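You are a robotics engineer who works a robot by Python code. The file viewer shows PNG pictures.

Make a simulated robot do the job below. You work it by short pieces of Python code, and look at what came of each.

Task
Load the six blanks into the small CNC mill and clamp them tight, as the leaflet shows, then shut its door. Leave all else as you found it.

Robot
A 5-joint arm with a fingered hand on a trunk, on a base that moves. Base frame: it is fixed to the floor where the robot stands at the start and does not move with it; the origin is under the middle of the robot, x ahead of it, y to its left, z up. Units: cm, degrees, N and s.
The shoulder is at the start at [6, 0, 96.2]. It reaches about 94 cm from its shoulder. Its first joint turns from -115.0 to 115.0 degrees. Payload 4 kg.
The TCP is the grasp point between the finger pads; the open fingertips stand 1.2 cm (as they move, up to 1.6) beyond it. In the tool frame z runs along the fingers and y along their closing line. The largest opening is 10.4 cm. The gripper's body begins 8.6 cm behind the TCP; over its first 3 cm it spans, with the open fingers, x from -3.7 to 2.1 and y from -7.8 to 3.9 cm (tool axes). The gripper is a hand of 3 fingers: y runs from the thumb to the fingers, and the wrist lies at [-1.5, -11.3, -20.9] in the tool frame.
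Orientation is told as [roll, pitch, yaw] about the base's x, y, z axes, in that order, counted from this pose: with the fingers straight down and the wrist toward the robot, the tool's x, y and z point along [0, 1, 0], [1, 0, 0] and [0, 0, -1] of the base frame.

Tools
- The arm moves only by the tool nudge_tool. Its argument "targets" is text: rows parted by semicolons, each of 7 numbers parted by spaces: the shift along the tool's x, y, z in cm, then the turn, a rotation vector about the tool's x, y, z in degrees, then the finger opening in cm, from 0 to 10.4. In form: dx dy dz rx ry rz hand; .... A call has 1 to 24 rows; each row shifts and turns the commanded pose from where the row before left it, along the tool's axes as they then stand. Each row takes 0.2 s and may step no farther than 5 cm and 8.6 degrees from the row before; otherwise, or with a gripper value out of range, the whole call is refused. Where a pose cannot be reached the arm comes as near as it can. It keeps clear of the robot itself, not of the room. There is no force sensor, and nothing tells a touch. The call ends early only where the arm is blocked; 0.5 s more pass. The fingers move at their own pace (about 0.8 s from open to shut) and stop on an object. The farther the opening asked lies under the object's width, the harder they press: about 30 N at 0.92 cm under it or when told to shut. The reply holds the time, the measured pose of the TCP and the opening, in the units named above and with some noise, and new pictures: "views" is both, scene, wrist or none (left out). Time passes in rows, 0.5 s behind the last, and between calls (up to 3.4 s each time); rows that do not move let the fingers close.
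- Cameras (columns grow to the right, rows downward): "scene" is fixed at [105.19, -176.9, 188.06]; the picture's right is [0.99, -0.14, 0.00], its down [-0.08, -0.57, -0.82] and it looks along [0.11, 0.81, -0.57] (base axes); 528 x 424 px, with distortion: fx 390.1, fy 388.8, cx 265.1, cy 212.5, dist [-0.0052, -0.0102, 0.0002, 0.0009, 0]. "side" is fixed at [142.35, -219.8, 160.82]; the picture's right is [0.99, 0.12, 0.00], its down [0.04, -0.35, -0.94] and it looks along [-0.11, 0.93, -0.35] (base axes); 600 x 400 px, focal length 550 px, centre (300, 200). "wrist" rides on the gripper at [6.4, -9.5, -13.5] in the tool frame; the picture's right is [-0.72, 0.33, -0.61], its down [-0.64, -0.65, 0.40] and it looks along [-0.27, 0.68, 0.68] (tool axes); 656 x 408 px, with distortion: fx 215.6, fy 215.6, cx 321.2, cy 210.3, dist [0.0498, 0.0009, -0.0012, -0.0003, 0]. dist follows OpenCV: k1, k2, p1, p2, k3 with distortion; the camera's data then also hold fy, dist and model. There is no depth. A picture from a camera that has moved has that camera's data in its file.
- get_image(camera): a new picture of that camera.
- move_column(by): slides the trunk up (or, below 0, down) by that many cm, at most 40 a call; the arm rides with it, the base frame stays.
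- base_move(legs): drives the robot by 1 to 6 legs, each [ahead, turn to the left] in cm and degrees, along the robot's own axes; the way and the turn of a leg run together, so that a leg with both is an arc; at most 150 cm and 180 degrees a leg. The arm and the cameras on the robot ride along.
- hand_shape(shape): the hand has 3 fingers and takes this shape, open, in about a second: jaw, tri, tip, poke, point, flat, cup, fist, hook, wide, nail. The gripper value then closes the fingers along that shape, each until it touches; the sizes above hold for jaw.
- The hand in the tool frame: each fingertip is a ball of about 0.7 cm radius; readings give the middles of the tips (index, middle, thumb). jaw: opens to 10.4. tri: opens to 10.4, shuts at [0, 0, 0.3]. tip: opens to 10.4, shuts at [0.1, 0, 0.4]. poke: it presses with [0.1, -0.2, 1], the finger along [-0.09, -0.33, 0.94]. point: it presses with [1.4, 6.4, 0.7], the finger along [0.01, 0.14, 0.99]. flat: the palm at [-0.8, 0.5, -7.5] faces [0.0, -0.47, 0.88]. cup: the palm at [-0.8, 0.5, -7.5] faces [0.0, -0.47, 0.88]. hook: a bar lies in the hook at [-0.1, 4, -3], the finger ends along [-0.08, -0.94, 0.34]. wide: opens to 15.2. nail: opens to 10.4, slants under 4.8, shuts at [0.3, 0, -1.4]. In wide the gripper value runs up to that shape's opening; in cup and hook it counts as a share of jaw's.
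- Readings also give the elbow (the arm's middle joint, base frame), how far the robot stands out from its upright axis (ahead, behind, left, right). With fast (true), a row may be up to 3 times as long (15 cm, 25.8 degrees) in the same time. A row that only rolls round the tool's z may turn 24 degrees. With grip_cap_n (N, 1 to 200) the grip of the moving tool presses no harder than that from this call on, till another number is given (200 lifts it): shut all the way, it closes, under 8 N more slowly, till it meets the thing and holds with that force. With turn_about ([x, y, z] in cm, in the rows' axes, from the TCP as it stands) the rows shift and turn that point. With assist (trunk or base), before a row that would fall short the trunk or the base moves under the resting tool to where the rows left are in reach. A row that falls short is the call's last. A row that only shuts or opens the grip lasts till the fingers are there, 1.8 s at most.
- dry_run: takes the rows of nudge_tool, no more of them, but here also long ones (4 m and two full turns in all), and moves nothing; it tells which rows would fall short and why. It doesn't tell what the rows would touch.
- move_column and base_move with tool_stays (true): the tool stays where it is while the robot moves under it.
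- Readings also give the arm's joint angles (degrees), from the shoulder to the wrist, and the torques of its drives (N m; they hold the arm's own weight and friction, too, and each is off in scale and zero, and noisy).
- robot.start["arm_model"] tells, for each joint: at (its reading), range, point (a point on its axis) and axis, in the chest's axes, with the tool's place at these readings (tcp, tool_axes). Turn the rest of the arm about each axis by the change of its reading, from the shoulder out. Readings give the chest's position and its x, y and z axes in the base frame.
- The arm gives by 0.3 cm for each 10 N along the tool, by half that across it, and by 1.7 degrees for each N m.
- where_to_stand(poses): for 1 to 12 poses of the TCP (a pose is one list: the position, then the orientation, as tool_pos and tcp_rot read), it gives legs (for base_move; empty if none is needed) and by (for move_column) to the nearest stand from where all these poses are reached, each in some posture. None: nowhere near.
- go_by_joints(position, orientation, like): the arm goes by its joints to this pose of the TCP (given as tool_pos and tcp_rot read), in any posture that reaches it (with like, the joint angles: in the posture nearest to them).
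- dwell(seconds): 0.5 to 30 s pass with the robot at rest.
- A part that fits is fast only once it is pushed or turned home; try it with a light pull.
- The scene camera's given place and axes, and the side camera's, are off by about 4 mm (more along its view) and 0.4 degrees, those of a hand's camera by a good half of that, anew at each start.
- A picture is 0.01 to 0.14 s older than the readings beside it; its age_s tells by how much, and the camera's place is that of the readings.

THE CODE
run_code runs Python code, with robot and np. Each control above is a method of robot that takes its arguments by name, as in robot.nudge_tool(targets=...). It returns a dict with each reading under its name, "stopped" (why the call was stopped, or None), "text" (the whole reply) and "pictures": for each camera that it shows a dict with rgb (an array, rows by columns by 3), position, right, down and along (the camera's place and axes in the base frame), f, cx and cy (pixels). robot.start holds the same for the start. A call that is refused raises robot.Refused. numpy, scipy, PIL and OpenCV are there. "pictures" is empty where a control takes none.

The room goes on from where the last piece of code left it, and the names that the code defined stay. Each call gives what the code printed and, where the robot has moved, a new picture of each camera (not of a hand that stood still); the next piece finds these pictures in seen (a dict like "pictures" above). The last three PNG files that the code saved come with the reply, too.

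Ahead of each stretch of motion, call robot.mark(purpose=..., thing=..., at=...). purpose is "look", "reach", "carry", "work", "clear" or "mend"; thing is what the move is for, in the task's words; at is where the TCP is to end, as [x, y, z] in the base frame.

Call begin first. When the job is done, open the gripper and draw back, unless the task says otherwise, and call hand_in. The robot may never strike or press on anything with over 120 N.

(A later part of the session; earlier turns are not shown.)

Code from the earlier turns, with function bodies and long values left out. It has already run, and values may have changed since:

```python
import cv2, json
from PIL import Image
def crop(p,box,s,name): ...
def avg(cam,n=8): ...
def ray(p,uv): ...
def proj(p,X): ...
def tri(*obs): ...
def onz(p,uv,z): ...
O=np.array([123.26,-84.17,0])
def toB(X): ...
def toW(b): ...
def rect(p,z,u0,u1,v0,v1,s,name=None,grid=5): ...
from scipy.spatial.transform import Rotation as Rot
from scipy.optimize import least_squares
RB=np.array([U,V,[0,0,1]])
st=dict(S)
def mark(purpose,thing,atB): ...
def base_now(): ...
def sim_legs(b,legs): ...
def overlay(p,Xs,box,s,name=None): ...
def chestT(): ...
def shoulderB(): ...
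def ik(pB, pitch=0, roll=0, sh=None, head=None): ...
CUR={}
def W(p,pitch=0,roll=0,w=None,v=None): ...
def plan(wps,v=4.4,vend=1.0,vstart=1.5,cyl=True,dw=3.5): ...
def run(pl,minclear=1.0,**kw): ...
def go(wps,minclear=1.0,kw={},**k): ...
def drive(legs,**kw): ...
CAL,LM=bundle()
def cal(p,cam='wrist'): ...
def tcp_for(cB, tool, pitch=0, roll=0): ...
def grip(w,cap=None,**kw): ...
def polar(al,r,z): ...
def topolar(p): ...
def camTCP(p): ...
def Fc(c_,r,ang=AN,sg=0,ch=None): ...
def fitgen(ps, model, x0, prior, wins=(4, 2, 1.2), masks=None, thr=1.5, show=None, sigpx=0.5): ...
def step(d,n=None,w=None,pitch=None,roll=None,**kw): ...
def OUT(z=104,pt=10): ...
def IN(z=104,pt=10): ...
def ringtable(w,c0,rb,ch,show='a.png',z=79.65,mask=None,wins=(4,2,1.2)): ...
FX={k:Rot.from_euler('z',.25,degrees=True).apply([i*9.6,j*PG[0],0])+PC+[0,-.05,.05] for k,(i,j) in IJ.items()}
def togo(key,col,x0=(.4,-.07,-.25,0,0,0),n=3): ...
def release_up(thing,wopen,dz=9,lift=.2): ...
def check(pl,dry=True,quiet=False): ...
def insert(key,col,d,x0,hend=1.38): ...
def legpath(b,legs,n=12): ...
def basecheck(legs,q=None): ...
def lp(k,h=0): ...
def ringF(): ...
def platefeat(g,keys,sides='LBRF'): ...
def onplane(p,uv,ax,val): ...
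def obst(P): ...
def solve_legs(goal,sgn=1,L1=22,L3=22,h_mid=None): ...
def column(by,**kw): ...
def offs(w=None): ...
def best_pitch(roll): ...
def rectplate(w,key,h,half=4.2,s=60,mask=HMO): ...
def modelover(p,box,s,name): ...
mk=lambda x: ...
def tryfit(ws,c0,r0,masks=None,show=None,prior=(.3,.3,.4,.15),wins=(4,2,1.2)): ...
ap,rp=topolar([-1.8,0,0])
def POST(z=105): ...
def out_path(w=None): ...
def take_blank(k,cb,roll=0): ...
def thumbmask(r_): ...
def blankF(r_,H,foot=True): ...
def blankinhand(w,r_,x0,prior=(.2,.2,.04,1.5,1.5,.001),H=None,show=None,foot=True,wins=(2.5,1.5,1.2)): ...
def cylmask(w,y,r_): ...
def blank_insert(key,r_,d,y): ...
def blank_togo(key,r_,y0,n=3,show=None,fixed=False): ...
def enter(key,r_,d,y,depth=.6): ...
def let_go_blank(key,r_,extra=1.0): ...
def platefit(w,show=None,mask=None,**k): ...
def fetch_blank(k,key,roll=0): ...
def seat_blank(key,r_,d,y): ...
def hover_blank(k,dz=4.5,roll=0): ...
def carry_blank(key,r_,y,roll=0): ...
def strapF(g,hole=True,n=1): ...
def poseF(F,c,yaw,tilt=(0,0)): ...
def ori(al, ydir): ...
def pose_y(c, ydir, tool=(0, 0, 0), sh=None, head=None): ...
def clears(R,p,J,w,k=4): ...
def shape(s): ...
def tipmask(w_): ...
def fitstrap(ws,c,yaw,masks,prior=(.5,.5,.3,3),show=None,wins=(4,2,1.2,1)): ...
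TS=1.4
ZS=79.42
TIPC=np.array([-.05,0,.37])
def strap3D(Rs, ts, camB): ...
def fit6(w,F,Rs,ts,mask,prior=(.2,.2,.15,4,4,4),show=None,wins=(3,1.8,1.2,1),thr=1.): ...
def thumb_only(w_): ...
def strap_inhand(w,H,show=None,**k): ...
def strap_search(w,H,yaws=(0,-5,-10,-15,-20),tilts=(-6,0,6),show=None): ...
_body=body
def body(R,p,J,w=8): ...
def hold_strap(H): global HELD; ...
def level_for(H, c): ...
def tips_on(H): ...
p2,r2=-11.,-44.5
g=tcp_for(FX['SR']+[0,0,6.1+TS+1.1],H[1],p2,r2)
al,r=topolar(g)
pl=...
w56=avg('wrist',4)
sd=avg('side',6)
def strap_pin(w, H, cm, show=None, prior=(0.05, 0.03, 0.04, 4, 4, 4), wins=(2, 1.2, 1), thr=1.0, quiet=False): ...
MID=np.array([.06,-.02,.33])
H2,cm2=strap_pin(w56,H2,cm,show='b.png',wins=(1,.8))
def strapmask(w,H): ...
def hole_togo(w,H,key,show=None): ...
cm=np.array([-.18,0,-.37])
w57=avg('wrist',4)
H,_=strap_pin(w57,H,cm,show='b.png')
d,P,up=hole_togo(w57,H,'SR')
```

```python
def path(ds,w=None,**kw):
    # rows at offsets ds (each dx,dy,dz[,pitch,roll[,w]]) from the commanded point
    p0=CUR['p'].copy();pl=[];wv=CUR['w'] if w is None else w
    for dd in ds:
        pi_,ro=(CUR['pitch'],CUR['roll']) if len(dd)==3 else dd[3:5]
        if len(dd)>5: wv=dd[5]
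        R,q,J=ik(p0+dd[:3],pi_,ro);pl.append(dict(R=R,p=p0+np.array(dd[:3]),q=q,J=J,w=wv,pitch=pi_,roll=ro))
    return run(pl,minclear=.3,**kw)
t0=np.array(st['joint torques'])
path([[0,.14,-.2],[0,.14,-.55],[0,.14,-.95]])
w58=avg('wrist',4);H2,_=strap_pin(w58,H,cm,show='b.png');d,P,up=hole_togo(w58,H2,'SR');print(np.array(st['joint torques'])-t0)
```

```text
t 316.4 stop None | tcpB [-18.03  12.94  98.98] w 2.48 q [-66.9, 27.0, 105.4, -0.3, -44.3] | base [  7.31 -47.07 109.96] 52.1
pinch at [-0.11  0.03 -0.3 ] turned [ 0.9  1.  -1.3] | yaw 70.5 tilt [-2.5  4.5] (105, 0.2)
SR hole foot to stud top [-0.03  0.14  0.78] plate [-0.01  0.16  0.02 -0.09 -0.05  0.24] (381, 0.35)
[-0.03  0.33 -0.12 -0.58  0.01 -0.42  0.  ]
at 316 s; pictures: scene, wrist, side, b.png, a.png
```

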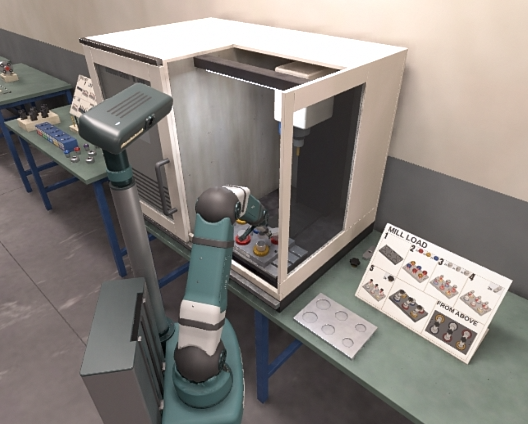

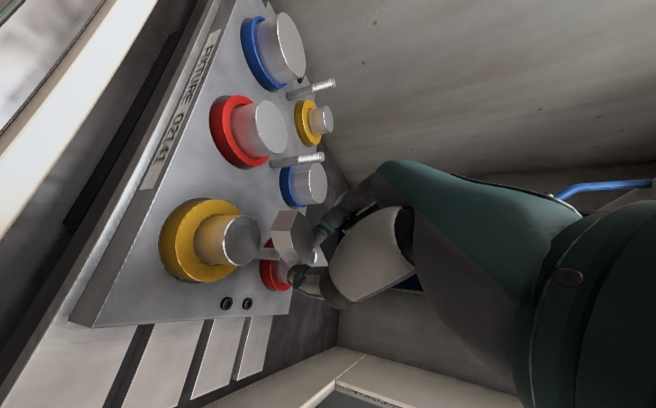

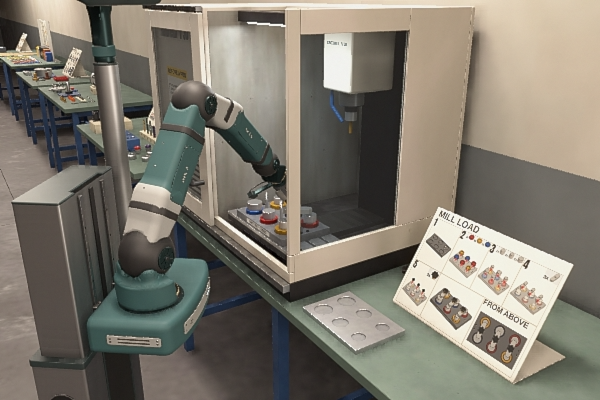

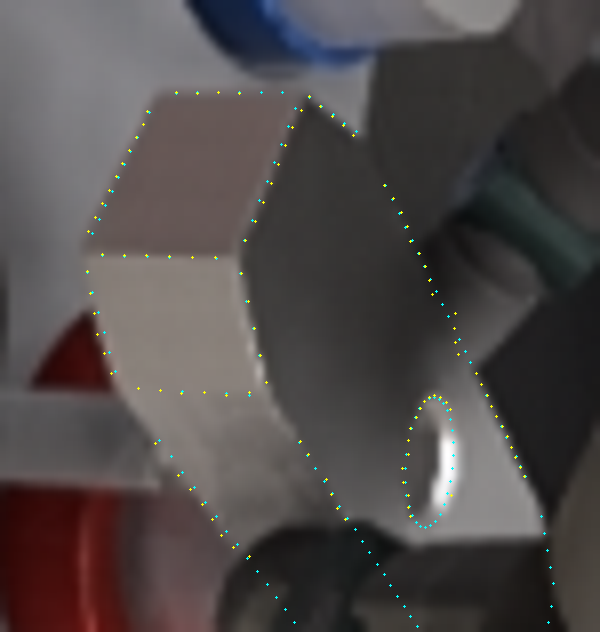

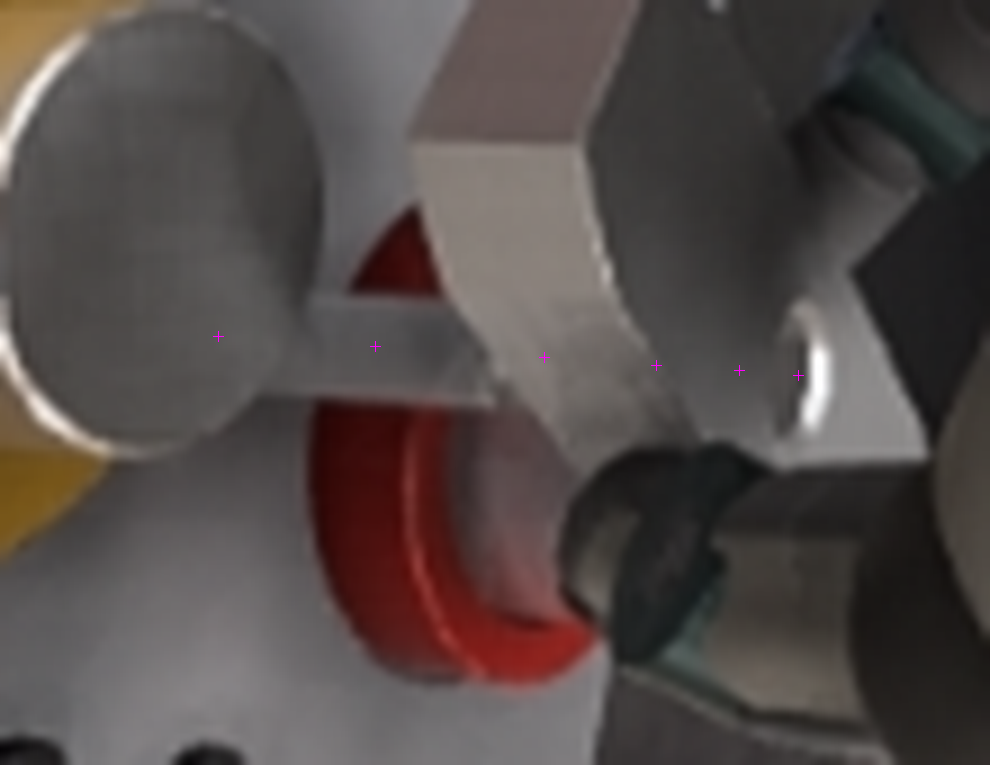

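```python
H=H2;t0=np.array(st['joint torques'])
path([[0,.05,-.6],[0,.08,-1.2],[0,.08,-1.55],[0,.08,-1.7]])
w59=avg('wrist',3);H2,_=strap_pin(w59,H,cm,show='b.png',wins=(3,1.5,1));d,P,up=hole_togo(w59,H2,'SR');print(np.array(st['joint torques'])-t0)
assert d[2]>2.25
HELD=[];mark('clear','strap',CUR['p']);grip(4.3)
w60=avg('wrist',4);crop(w60,(230,190,370,310),7,'c.png')
```

```text
t 317.4 stop None | tcpB [-17.87  12.94  97.6 ] w 2.47 q [-66.9, 28.6, 105.7, -2.3, -44.4] | base [  7.31 -47.07 109.96] 52.1
pinch at [-0.14  0.05 -0.25] turned [ 1.6 -1.7  0.1] | yaw 70.6 tilt [-0.8  2.7] (66, 0.3)
SR hole foot to stud top [-0.05  0.    2.38] plate [ 0.    0.07  0.05  0.09 -0.06  0.17] (379, 0.34)
[ 1.12  2.99 -0.01  1.5  -0.01  0.42 -0.04]
t 318.6 stop None | tcpB [-17.99  13.12  97.28] w 4.36 q [-66.8, 28.9, 105.5, -2.4, -44.4] | base [  7.31 -47.07 110.08] 52.1
tips [[-0.12, 2.84, 0.46], [-0.95, -0.27, -4.79], [0.07, -3.03, 0.32]]
at 319 s; pictures: scene, wrist, side, b.png, a.png, c.png
```

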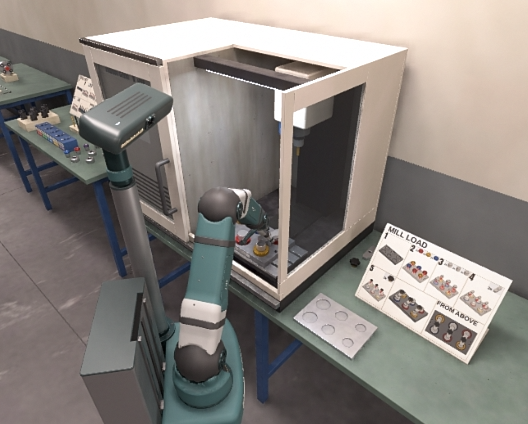

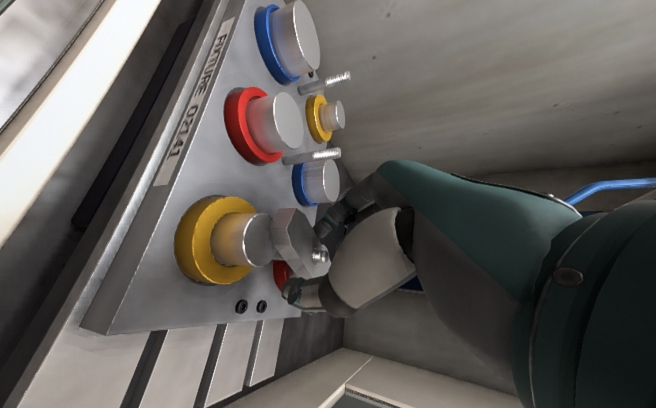

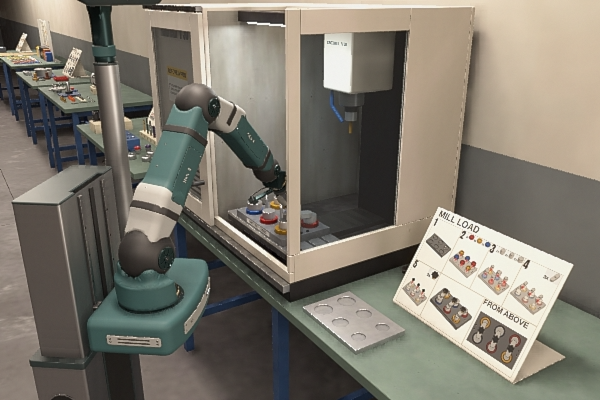

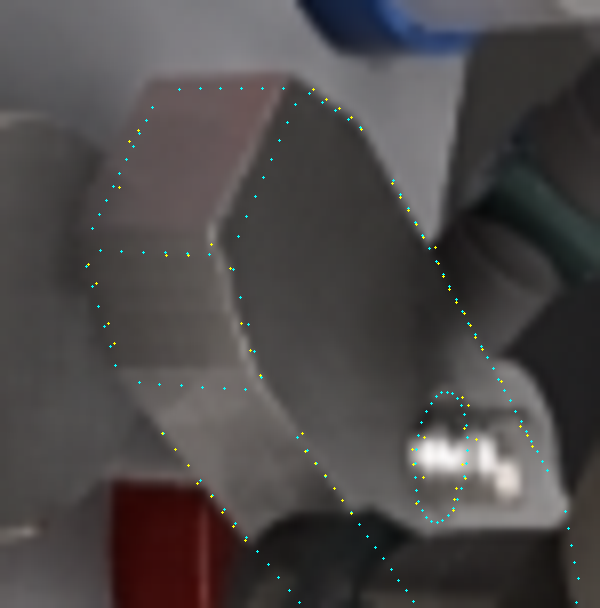

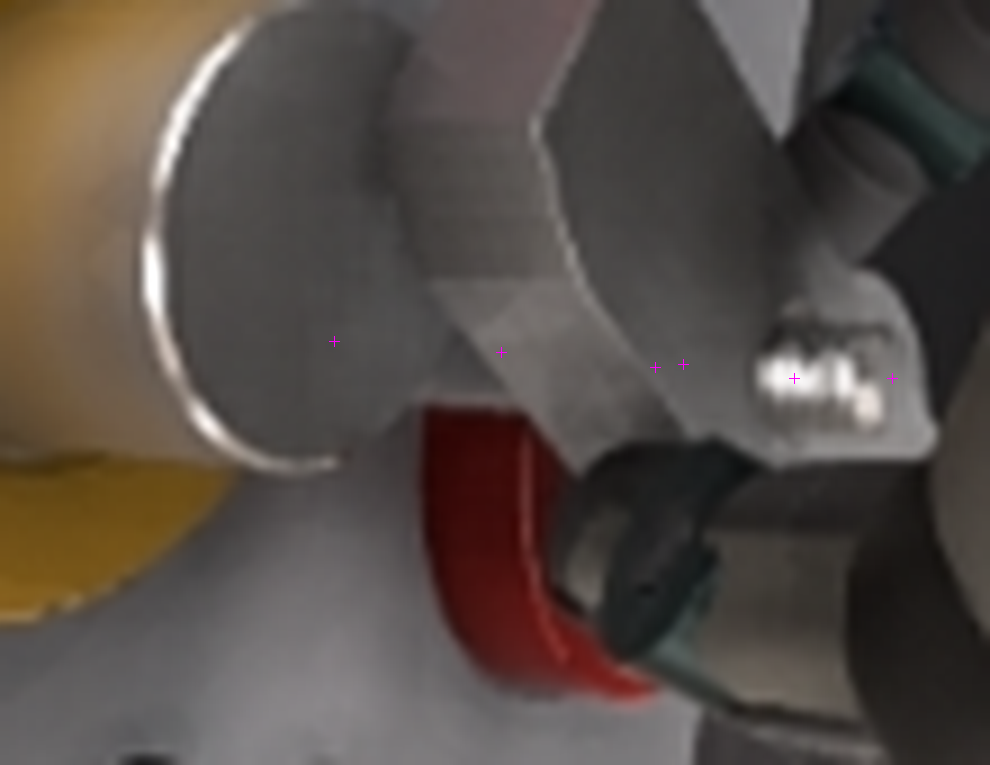

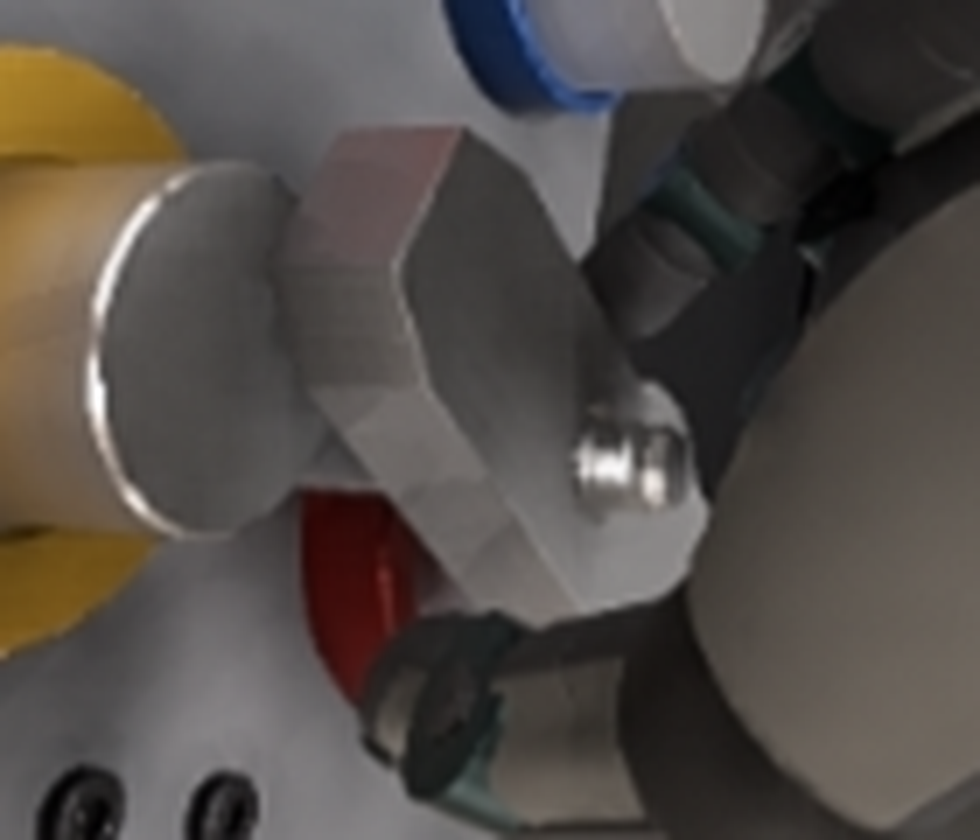

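```python
def strap_rest(w,key,yaws,wid,show=None,Hm=None):
    R,pa=camTCP(w);m=thumb_only(wid).copy();m2=tipmask(wid).copy();ts=FX[key]+[0,0,5.0]
    cv2.fillConvexPoly(m2,cv2.convexHull(proj(cal(w),O+np.vstack([Fc(ts+[0,0,h],4.9)[0] for h in(0,-1.4)])@RB).round().astype(np.int32)),1)
    P,x,e=platefit(w,mask=m2);ts=P[key]+[0,0,5.0];best=[]
    cv2.fillConvexPoly(m,cv2.convexHull(proj(cal(w),O+np.vstack([Fc(ts+[0,0,h],.55)[0] for h in(0,1.2)])@RB).round().astype(np.int32)),1)
    for a in yaws:
        Rs=Rot.from_euler('z',a,degrees=True).as_matrix();R2,t2,e2=fit6(w,strap3D(Rs,ts,toB(w['position'])),Rs,ts,m,prior=(.12,.12,.06,.3,.3,6),wins=(4,2,1.2));best.append((e2[0]/(e2[1]+.1),R2,t2))
    _,R2,t2=max(best,key=lambda t:t[0]);R2,t2,e2=fit6(w,strap3D(R2,t2,toB(w['position'])),R2,t2,m,prior=(.05,.05,.03,.3,.3,3),wins=(1.5,1),show=show)
    yw=np.degrees(np.arctan2(R2[1,0],R2[0,0]))-x[5];print(key,'strap yaw %.1f'%yw,'centre vs stud',t2-P[key],e2,'plate',x[:3],e);return yw,t2,P
yw,t2,P=strap_rest(w60,'SR',(66,70,74),4.3,show='a.png')
R,pa=camTCP(w60);T=np.array(st['fingertips'])@R.T+pa;print('tips vs stud',T-P['SR'])
```

```text
SR strap yaw 67.8 centre vs stud [0.06 0.01 5.11] (92, 0.2) plate [-0.02  0.08  0.15] (315, 0.35)
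tips vs stud [[-2.49  1.62  4.62]
 [-0.56 -1.65  9.47]
 [ 2.62 -1.27  4.53]]
at 319 s; pictures: a.png
```

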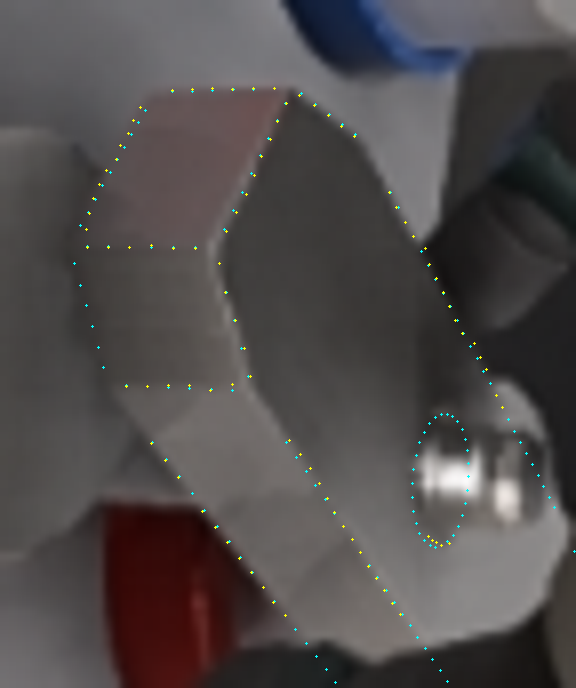

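```python
i0=T[0]-P['SR'];a1_=np.array([-3.4,-1.75,4.75])-i0;a2_=np.array([-1.8,-3.0,4.75])-i0
mark('work','strap',CUR['p']+a2_);p0=CUR['p'].copy();pi_,ro=CUR['pitch'],CUR['roll']
go([W(p0+a1_,pi_,ro,v=1.6),W(p0+a1_+[.45,-.85,0],pi_,ro,v=.8),W(p0+a2_,pi_,ro,v=.6)],vstart=.8,vend=.3,cyl=False,minclear=.5)
w61=avg('wrist',4);crop(w61,(230,190,370,310),7,'c.png');yw,t2,P=strap_rest(w61,'SR',(82,86,90,94),4.3,show='a.png')
R,pa=camTCP(w61);T=np.array(st['fingertips'])@R.T+pa;print('tips vs stud',T-P['SR'])
```

```text
t 320.4 stop None | tcpB [-17.41   8.52  97.48] w 4.44 q [-68.5, 23.1, 115.0, -6.3, -44.6] | base [  7.31 -47.07 110.08] 52.1
SR strap yaw 86.2 centre vs stud [ 0.08 -0.14  5.05] (56, 0.23) plate [0.05 0.11 0.18] (305, 0.3)
tips vs stud [[-2.2  -3.11  4.68]
 [ 0.04 -6.35  9.59]
 [ 3.21 -5.84  4.64]]
at 320 s; pictures: scene, wrist, side, c.png, a.png
```

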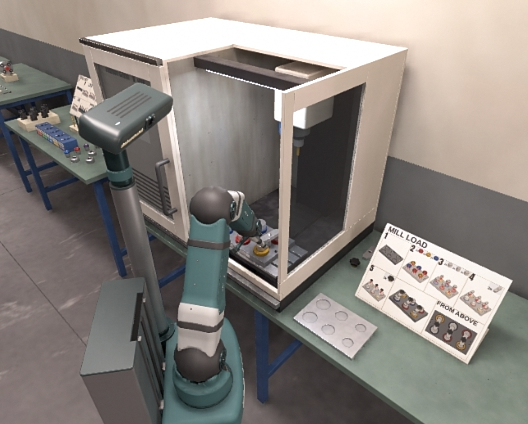

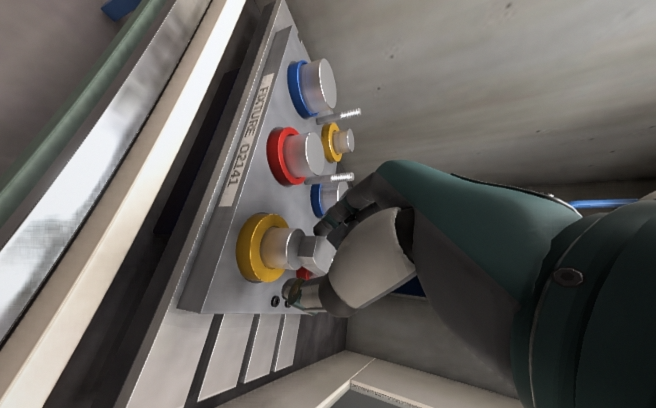

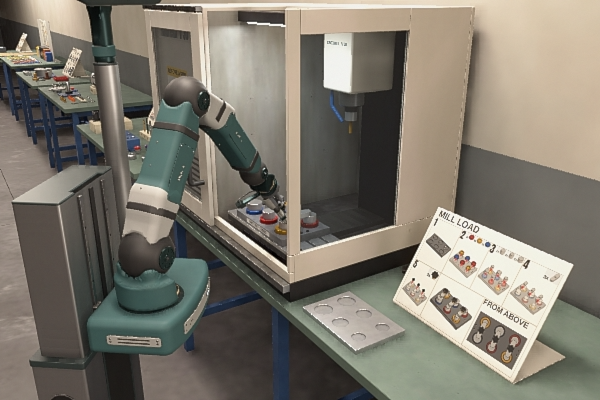

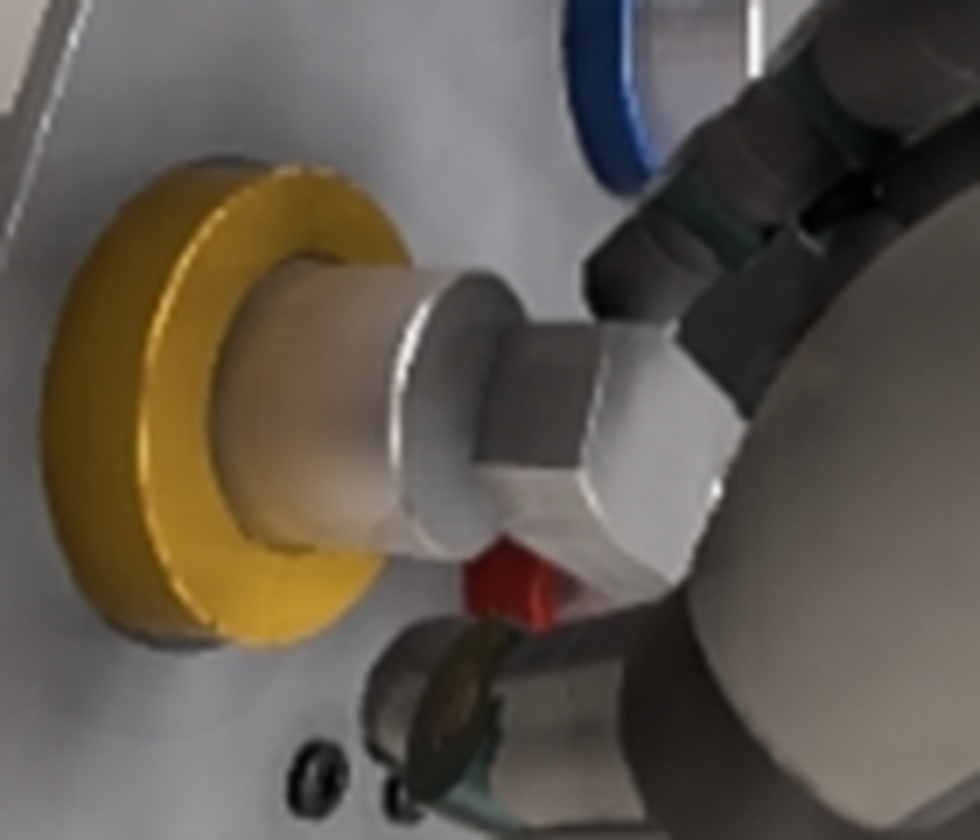

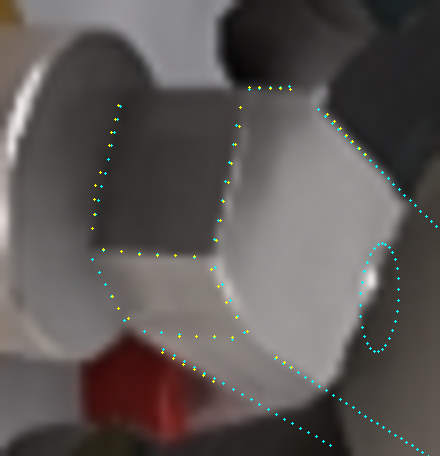

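```python
p0=CUR['p'].copy()
path([[.15,0,0],[.28,0,0],[.28,0,0]])
mark('clear','strap',p0+[.5,-1,6.5])
go([W(CUR['p']+[-.25,0,.8],pi_,ro,v=1),W(CUR['p']+[-.2,-.3,3],pi_+2,ro+4),W(p0+[.5,-1,6.5],-4,-30)],vstart=.6,vend=2.5)
w62=avg('wrist',4);crop(w62,(190,150,370,330),5,'c.png');yw,t2,P=strap_rest(w62,'SR',(86,90,94),4.3,show='a.png')
sc=avg('scene',4);sd=avg('side',4)
a=np.array(Image.fromarray(sc['rgb']).crop((60,60,300,424)).resize((720,1092),Image.LANCZOS));b=np.array(Image.fromarray(sd['rgb']).crop((0,0,240,364)).resize((720,1092),Image.LANCZOS))
Image.fromarray(np.hstack([a,b])).save('b.png'); print(CAL)
```

```text
t 321.2 stop None | tcpB [-17.11   8.5   97.43] w 4.27 q [-68.2, 22.9, 115.4, -6.4, -44.5] | base [  7.31 -47.07 110.08] 52.1
t 322.7 stop None | tcpB [-16.95   7.55 104.09] w 4.32 q [-67.5, 16.8, 107.7, 14.5, -30.1] | base [  7.31 -47.07 110.08] 52.1
SR strap yaw 94.9 centre vs stud [0.08 0.04 5.14] (128, 0.11) plate [-0.05 -0.02  0.12] (389, 0.28)
{'scene': array([-0.14, -0.34,  0.42,  0.02, -0.35, -0.01]), 'side': array([-0.16,  0.01, -0.01,  0.05, -0.19, -0.15]), 'wrist': array([ 0.08, -0.1 ,  0.19, -0.04,  0.37,  0.01])}
at 323 s; pictures: scene, wrist, side, c.png, a.png, b.png
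```

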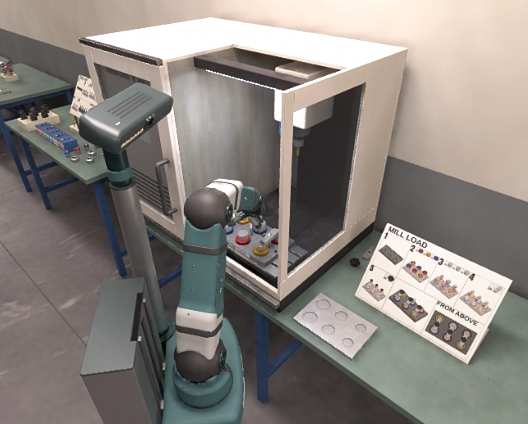

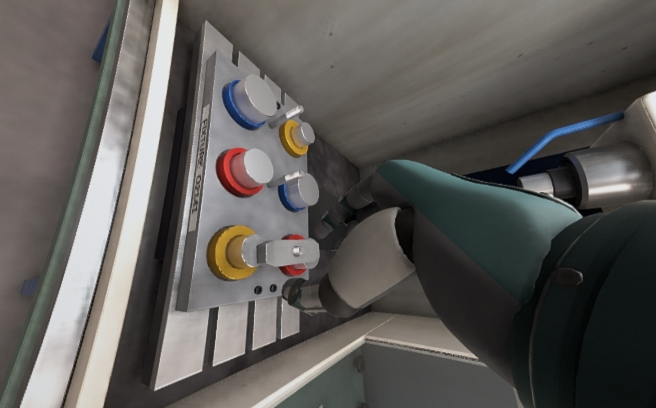

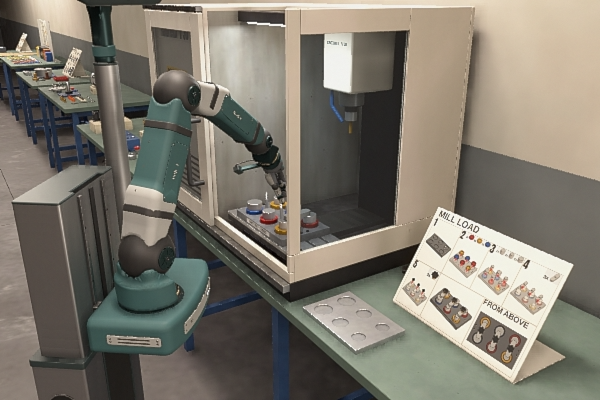

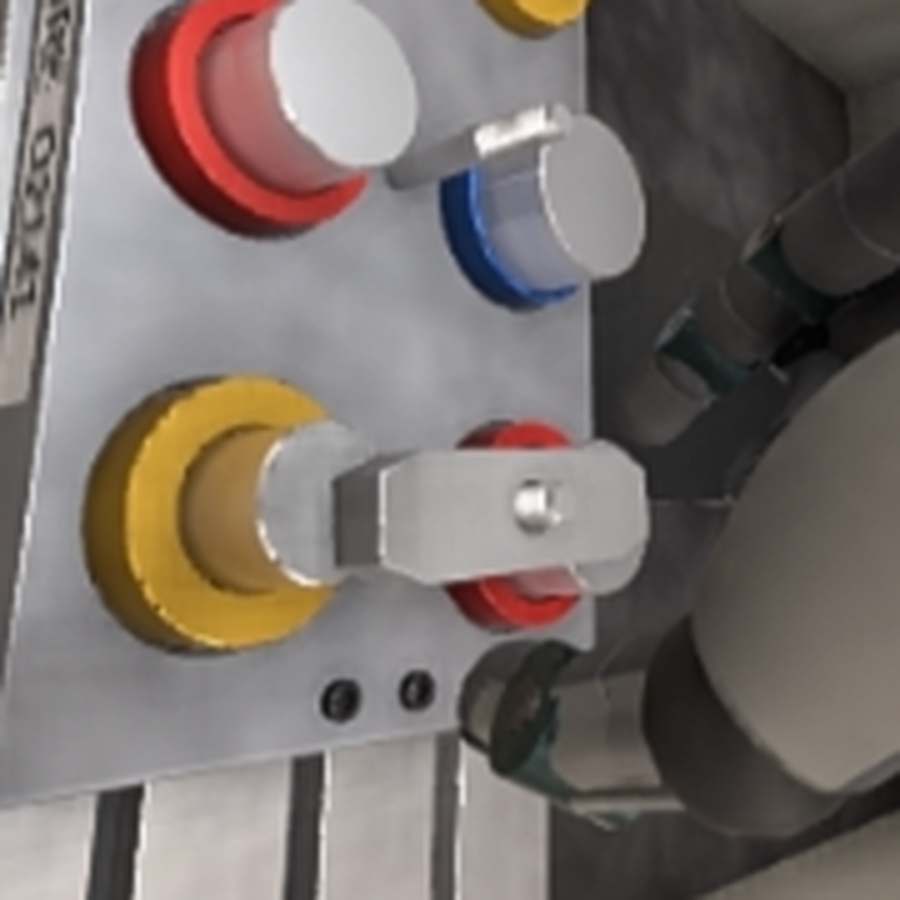

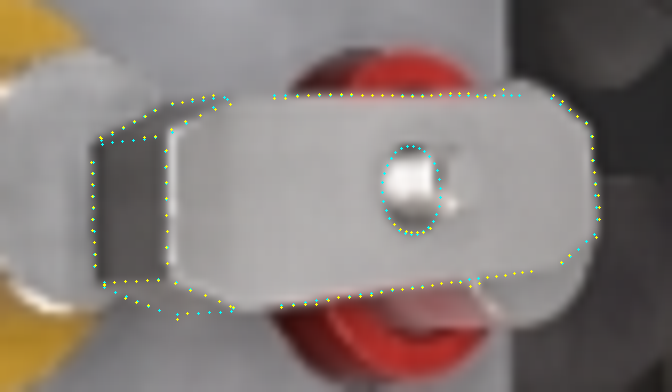

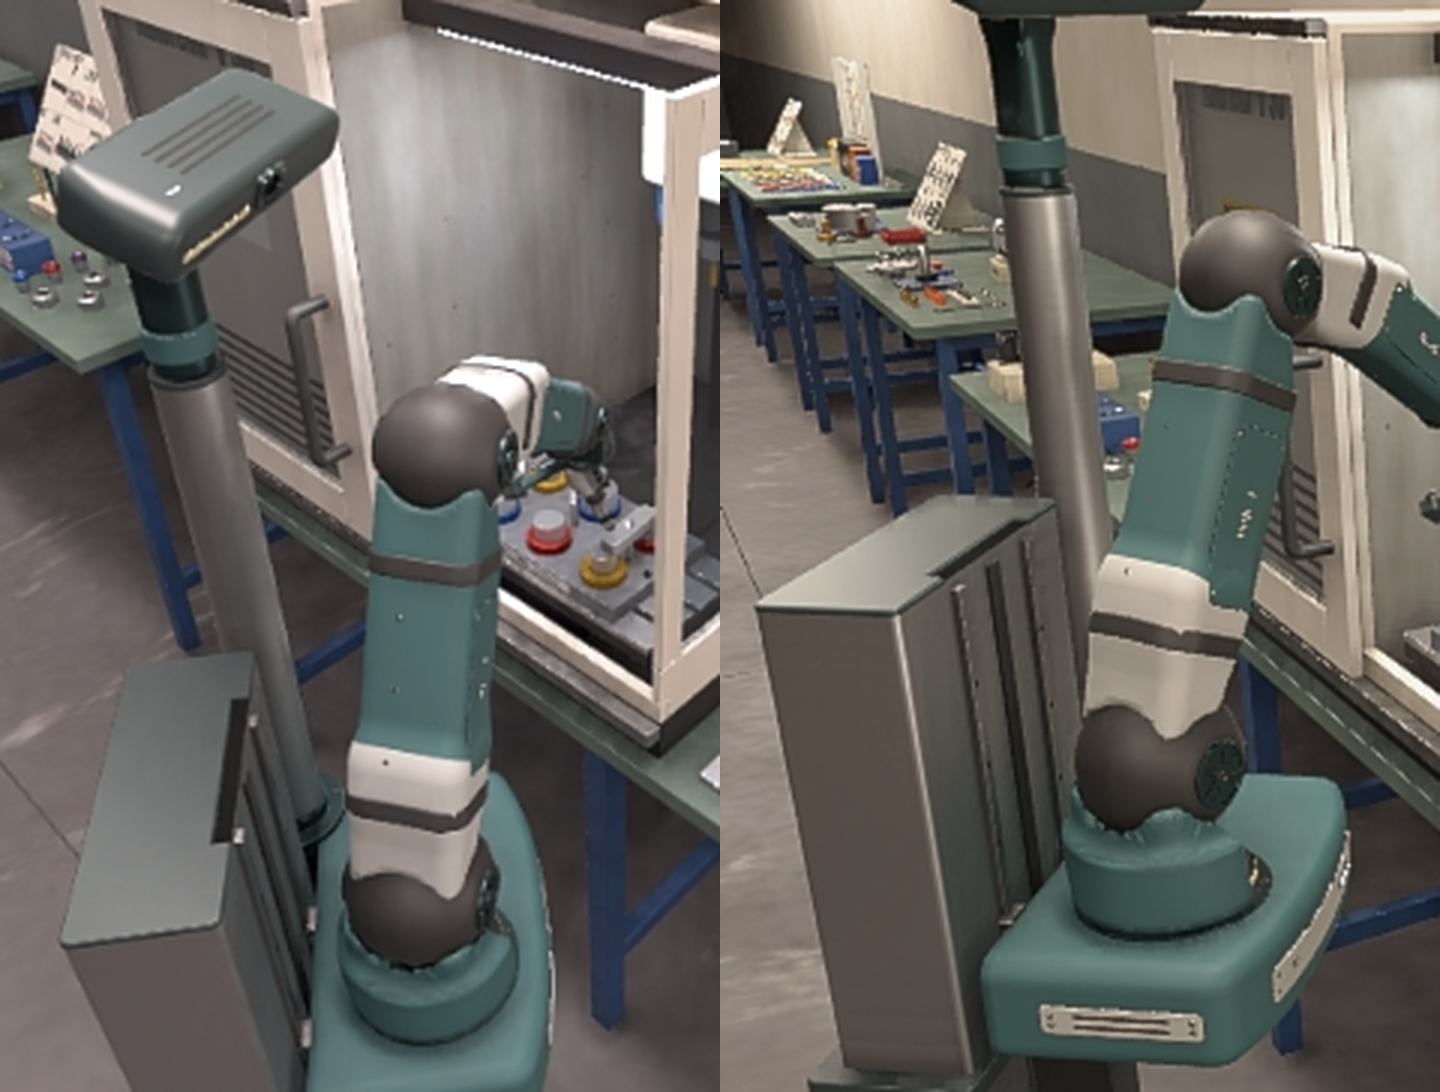

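```python
Rc,pc=chestT();cs,cd=cal(sc,'scene'),cal(sd,'side');ch=lambda X:(Rc.T@(X-pc)).round(1)
X,e=tri((cs,(122.3,186.7)),(cd,(105.7,63.3)));print('mast collar',ch(X),e)
X,e=tri((cs,(133,278.5)),(cd,(111.5,166.5)));print('column left-front top',ch(X),e)
X,e=tri((cs,(133,370)),(cd,(58,204)));print('column right-front top',ch(X),e)
X,e=tri((cs,(81,374)),(cd,(12.5,202)));print('column right-rear top',ch(X),e)
for uv in [(90,320),(172,330),(205,262),(195,300)]: print('chest',ch(onz(cd,uv,100.3)))
for uv in [(138,84),(172,96),(121,128),(81,117)]: print('head top',[ch(onz(cs,uv,z)) for z in (168,172)])
d=ray(cd,(100,4));print('head bottom',ch(d[0]+d[1]*np.linalg.norm(toW(toB(pc))+Rc@[-3,20,50]-d[0])))
def hand2(R,p,J,w):
    S_=_body(R,p,J,w);return S_
for shv in [(-26.6,23.3),(-22.6,26.4),(-22,22),(-22,28),(-20,29)]:
    sh=np.array([shv[1],shv[0],110.])
    for yd in (120,126,132):
      for uu in (5.6,6.6):
        p,pi2,ro2,al=pose_y([uu,50.7,78.9],yd,TIPC,sh,100);R,q,J=ik(p,pi2,ro2,sh,100);print(sh[:2],yd,uu,round(al,1),round(pi2),round(ro2),'j4',q[2].round(),clears(R,p,J,6.5,3))
```

```text
mast collar [-5.8 15.9 37. ] 0.3017465834606183
column left-front top [-7.1 13.4 14.1] 1.1046538853159777
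column right-front top [ -4.9 -12.4  15.3] 0.0934256551504461
column right-rear top [-14.1 -11.7  15. ] 0.04957532989456492
chest [ -2.6 -11.4  -9.7]
chest [ 14.7 -13.2  -9.7]
chest [13.6 15.8 -9.7]
chest [16.1 -1.8 -9.7]
head top [array([ 1.1, 14.2, 58. ]), array([ 3.3,  0.1, 62. ])]
head top [array([ 7.2,  6.5, 58. ]), array([ 8.1, -6.1, 62. ])]
head top [array([ 0.9, -5.7, 58. ]), array([  3.1, -15.8,  62. ])]
head top [array([-5.2, -0.5, 58. ]), array([ -1.8, -11.7,  62. ])]
head bottom [-6.4 18.5 49.2]
[ 23.3 -26.6] 120 5.6 102.9 -2 -22 j4 37.0 [(('right wall', 'cam'), 1.2), (('right wall', 'finger'), 1.6), (('leaflet', 'fore'), 1.7)]
[ 23.3 -26.6] 120 6.6 102.2 -2 -22 j4 39.0 [(('leaflet', 'fore'), 0.9), (('leaflet', 'wrist'), 1.3), (('right wall', 'cam'), 2.1)]
[ 23.3 -26.6] 126 5.6 103.3 -4 -29 j4 41.0 [(('right wall', 'finger'), 0.9), (('right wall', 'palm'), 1.1), (('right wall', 'cam'), 1.8)]
[ 23.3 -26.6] 126 6.6 102.6 -4 -30 j4 43.0 [(('leaflet', 'fore'), 1.2), (('leaflet', 'wrist'), 1.5), (('right wall', 'finger'), 1.9)]
[ 23.3 -26.6] 132 5.6 103.7 -6 -36 j4 46.0 [(('right wall', 'finger'), 0.3), (('right wall', 'palm'), 0.5), (('leaflet', 'fore'), 2.3)]
[ 23.3 -26.6] 132 6.6 103.0 -6 -37 j4 48.0 [(('right wall', 'finger'), 1.3), (('right wall', 'palm'), 1.4), (('leaflet', 'fore'), 1.5)]
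[ 26.4 -22.6] 120 5.6 105.7 -1 -18 j4 54.0 [(('leaflet', 'fore'), 0.8), (('leaflet', 'wrist'), 1.4), (('right wall', 'cam'), 1.6)]
[ 26.4 -22.6] 120 6.6 105.0 -2 -19 j4 55.0 [(('leaflet', 'fore'), 0.1), (('leaflet', 'wrist'), 0.6), (('right wall', 'cam'), 2.5)]
[ 26.4 -22.6] 126 5.6 106.0 -3 -25 j4 56.0 [(('right wall', 'finger'), 1.0), (('leaflet', 'fore'), 1.2), (('right wall', 'palm'), 1.4)]
[ 26.4 -22.6] 126 6.6 105.4 -3 -26 j4 57.0 [(('leaflet', 'fore'), 0.4), (('leaflet', 'wrist'), 0.8), (('right wall', 'finger'), 2.0)]
[ 26.4 -22.6] 132 5.6 106.4 -5 -33 j4 59.0 [(('right wall', 'finger'), 0.4), (('right wall', 'palm'), 0.7), (('leaflet', 'fore'), 1.4)]
[ 26.4 -22.6] 132 6.6 105.8 -5 -34 j4 60.0 [(('leaflet', 'fore'), 0.6), (('leaflet', 'wrist'), 0.9), (('right wall', 'finger'), 1.4)]
[ 22. -22.] 120 5.6 102.7 -2 -22 j4 62.0 [(('right wall', 'cam'), 1.2), (('right wall', 'finger'), 1.6), (('leaflet', 'fore'), 1.8)]
[ 22. -22.] 120 6.6 102.0 -2 -23 j4 63.0 [(('leaflet', 'fore'), 1.0), (('leaflet', 'wrist'), 1.3), (('right wall', 'cam'), 2.0)]
[ 22. -22.] 126 5.6 103.1 -4 -29 j4 64.0 [(('right wall', 'finger'), 0.9), (('right wall', 'palm'), 1.1), (('right wall', 'cam'), 1.8)]
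[ 22. -22.] 126 6.6 102.4 -4 -30 j4 65.0 [(('leaflet', 'fore'), 1.3), (('leaflet', 'wrist'), 1.6), (('right wall', 'finger'), 1.9)]
[ 22. -22.] 132 5.6 103.5 -6 -37 j4 67.0 [(('right wall', 'finger'), 0.3), (('right wall', 'palm'), 0.4), (('leaflet', 'fore'), 2.3)]
[ 22. -22.] 132 6.6 102.8 -7 -38 j4 68.0 [(('right wall', 'finger'), 1.3), (('right wall', 'palm'), 1.4), (('leaflet', 'fore'), 1.6)]
[ 28. -22.] 120 5.6 106.9 -1 -17 j4 54.0 [(('leaflet', 'fore'), 0.4), (('leaflet', 'wrist'), 1.2), (('right wall', 'finger'), 1.8)]
[ 28. -22.] 120 6.6 106.2 -1 -17 j4 55.0 [(('leaflet', 'fore'), -0.3), (('leaflet', 'wrist'), 0.4), (('right wall', 'cam'), 2.7)]
[ 28. -22.] 126 5.6 107.2 -2 -24 j4 56.0 [(('leaflet', 'fore'), 0.8), (('right wall', 'finger'), 1.1), (('leaflet', 'wrist'), 1.4)]
[ 28. -22.] 126 6.6 106.6 -3 -25 j4 57.0 [(('leaflet', 'fore'), 0.0), (('leaflet', 'wrist'), 0.5), (('right wall', 'finger'), 2.1)]
[ 28. -22.] 132 5.6 107.6 -4 -31 j4 59.0 [(('right wall', 'finger'), 0.5), (('right wall', 'palm'), 0.9), (('leaflet', 'fore'), 1.0)]
[ 28. -22.] 132 6.6 107.0 -5 -32 j4 60.0 [(('leaflet', 'fore'), 0.3), (('leaflet', 'wrist'), 0.6), (('right wall', 'finger'), 1.5)]
[ 29. -20.] 120 5.6 108.0 -1 -15 j4 60.0 [(('leaflet', 'fore'), 0.0), (('leaflet', 'wrist'), 0.9), (('right wall', 'finger'), 1.8)]
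[ 29. -20.] 120 6.6 107.3 -1 -16 j4 62.0 [(('leaflet', 'fore'), -0.6), (('leaflet', 'wrist'), 0.1), (('right wall', 'finger'), 2.8)]
[ 29. -20.] 126 5.6 108.4 -2 -22 j4 62.0 [(('leaflet', 'fore'), 0.4), (('leaflet', 'wrist'), 1.1), (('right wall', 'finger'), 1.2)]
[ 29. -20.] 126 6.6 107.7 -2 -23 j4 63.0 [(('leaflet', 'fore'), -0.3), (('leaflet', 'wrist'), 0.3), (('right wall', 'finger'), 2.1)]
[ 29. -20.] 132 5.6 108.8 -4 -30 j4 64.0 [(('right wall', 'finger'), 0.6), (('leaflet', 'fore'), 0.7), (('right wall', 'palm'), 1.0)]
[ 29. -20.] 132 6.6 108.1 -4 -31 j4 66.0 [(('leaflet', 'fore'), -0.1), (('leaflet', 'wrist'), 0.4), (('right wall', 'finger'), 1.5)]
at 323 s; pictures: none, as the robot has not moved
```

```python
HUB=base_now().copy();print(HUB)
def arc_to(shg):
    b=base_now();f=lambda x:(lambda e:e[:2]+6*np.array([np.cos(np.radians(e[2])),np.sin(np.radians(e[2]))])-shg)(sim_legs(b,[x]));d=np.array(shg)-b[:2];s=np.sign(d@[np.cos(np.radians(b[2])),np.sin(np.radians(b[2]))])
    return [list(least_squares(f,[s*np.linalg.norm(d),1.]).x)]
legs=arc_to([20.8,-24.5]);print(legs)
S2=np.array([5.55,50.72,ZS]);mark('reach','strap',S2+[0,0,4])
pl=plan([W(polar(118.5,47,105.5),2,-24),W(polar(ap,33.2,106),11,-20),W(polar(93,36,104),7,-22,w=6)],vstart=2.5,vend=2);print(check(pl))
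basecheck(legs,pl[-1]['q'])
```

```text
[  7.31 -47.07  52.1 ]
[[np.float64(20.350456515068156), np.float64(11.45422164106352)]]
9 rows; q [-67. -16. 113.  16. -28.] [-41.  12. 138.  33. -20.] ok clear 4.4 ('right wall', 'finger', 6) every row is in reach
(True, np.float64(4.426816110196593))
end [ 18.13 -29.87  63.55] legs clear 12.4 arm clear (np.float64(6.219039227584842), 'right wall', 'palm')
at 323 s; pictures: scene, wrist, side
```

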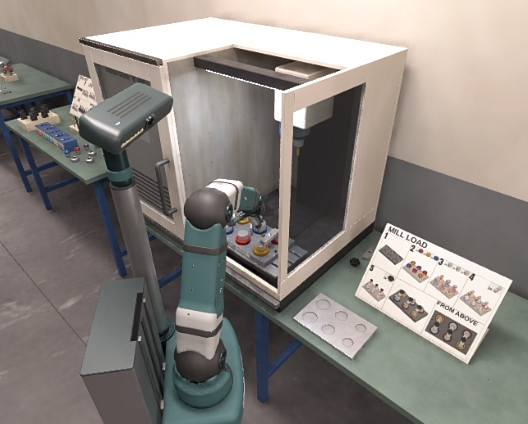

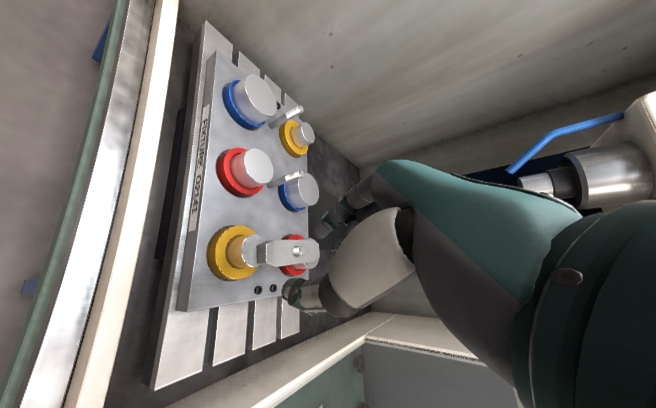

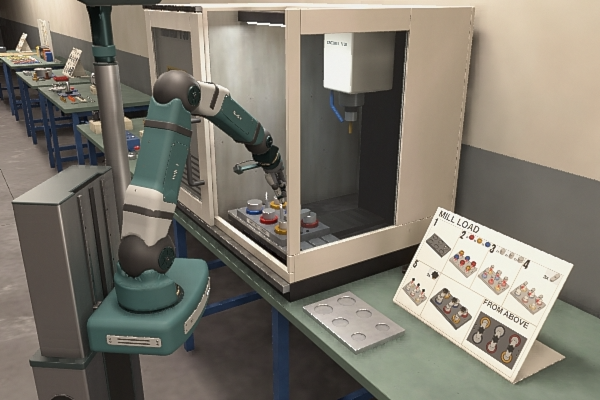

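```python
mark('reach','strap',S2+[0,0,4])
go([W(polar(118.5,47,105.5),2,-24),W(polar(ap,33.2,106),11,-20),W(polar(91,37,103.5),6,-24,w=6)],vstart=2.5,vend=2)
basecheck(legs);drive(legs)
w63=avg('wrist',4);print(shoulderB())
rect(cal(w63),ZS,-3,20,30,66,24,'a.png',grid=5)
for yd in (122,126,130):
  for uu in (5.9,6.4):
    p,pi2,ro2,al=pose_y([uu,50.7,78.9],yd,TIPC);R,q,J=ik(p,pi2,ro2);print(yd,uu,round(al,1),round(pi2),round(ro2),'j4',q[2].round(),clears(R,p,J,6.5,4))
```

```text
t 325.3 stop None | tcpB [ 10.19  -5.5  103.5 ] w 5.89 q [-39.3, -10.2, 137.2, 22.2, -23.6] | base [  7.31 -47.07 110.08] 52.1
end [ 18.13 -29.87  63.55] legs clear 12.4 arm clear (np.float64(6.890596986927344), 'right wall', 'palm')
t 326.8 stop None | tcpB [ 13.01  12.39 103.53] w 5.89 q [-39.3, -10.0, 137.1, 22.2, -23.6] | base [ 18.82 -29.21 109.92] 63.6
[ 21.39 -23.72 109.92]
122 5.9 102.0 -3 -25 j4 57.0 [(('right wall', 'cam'), 1.5), (('right wall', 'finger'), 1.6), (('right wall', 'palm'), 1.8), (('leaflet', 'fore'), 1.8)]
122 6.4 101.6 -3 -26 j4 57.0 [(('leaflet', 'fore'), 1.4), (('leaflet', 'wrist'), 1.8), (('right wall', 'cam'), 1.9), (('right wall', 'finger'), 2.1)]
126 5.9 102.2 -4 -30 j4 59.0 [(('right wall', 'finger'), 1.1), (('right wall', 'palm'), 1.3), (('right wall', 'cam'), 1.9), (('leaflet', 'fore'), 2.0)]
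126 6.4 101.9 -4 -31 j4 59.0 [(('right wall', 'finger'), 1.6), (('leaflet', 'fore'), 1.7), (('right wall', 'palm'), 1.8), (('leaflet', 'wrist'), 1.9)]
130 5.9 102.5 -6 -35 j4 61.0 [(('right wall', 'finger'), 0.7), (('right wall', 'palm'), 0.9), (('leaflet', 'fore'), 2.2), (('leaflet', 'wrist'), 2.4)]
130 6.4 102.1 -6 -36 j4 61.0 [(('right wall', 'finger'), 1.2), (('right wall', 'palm'), 1.3), (('leaflet', 'fore'), 1.9), (('leaflet', 'wrist'), 2.0)]
at 327 s; pictures: scene, wrist, side, a.png
```

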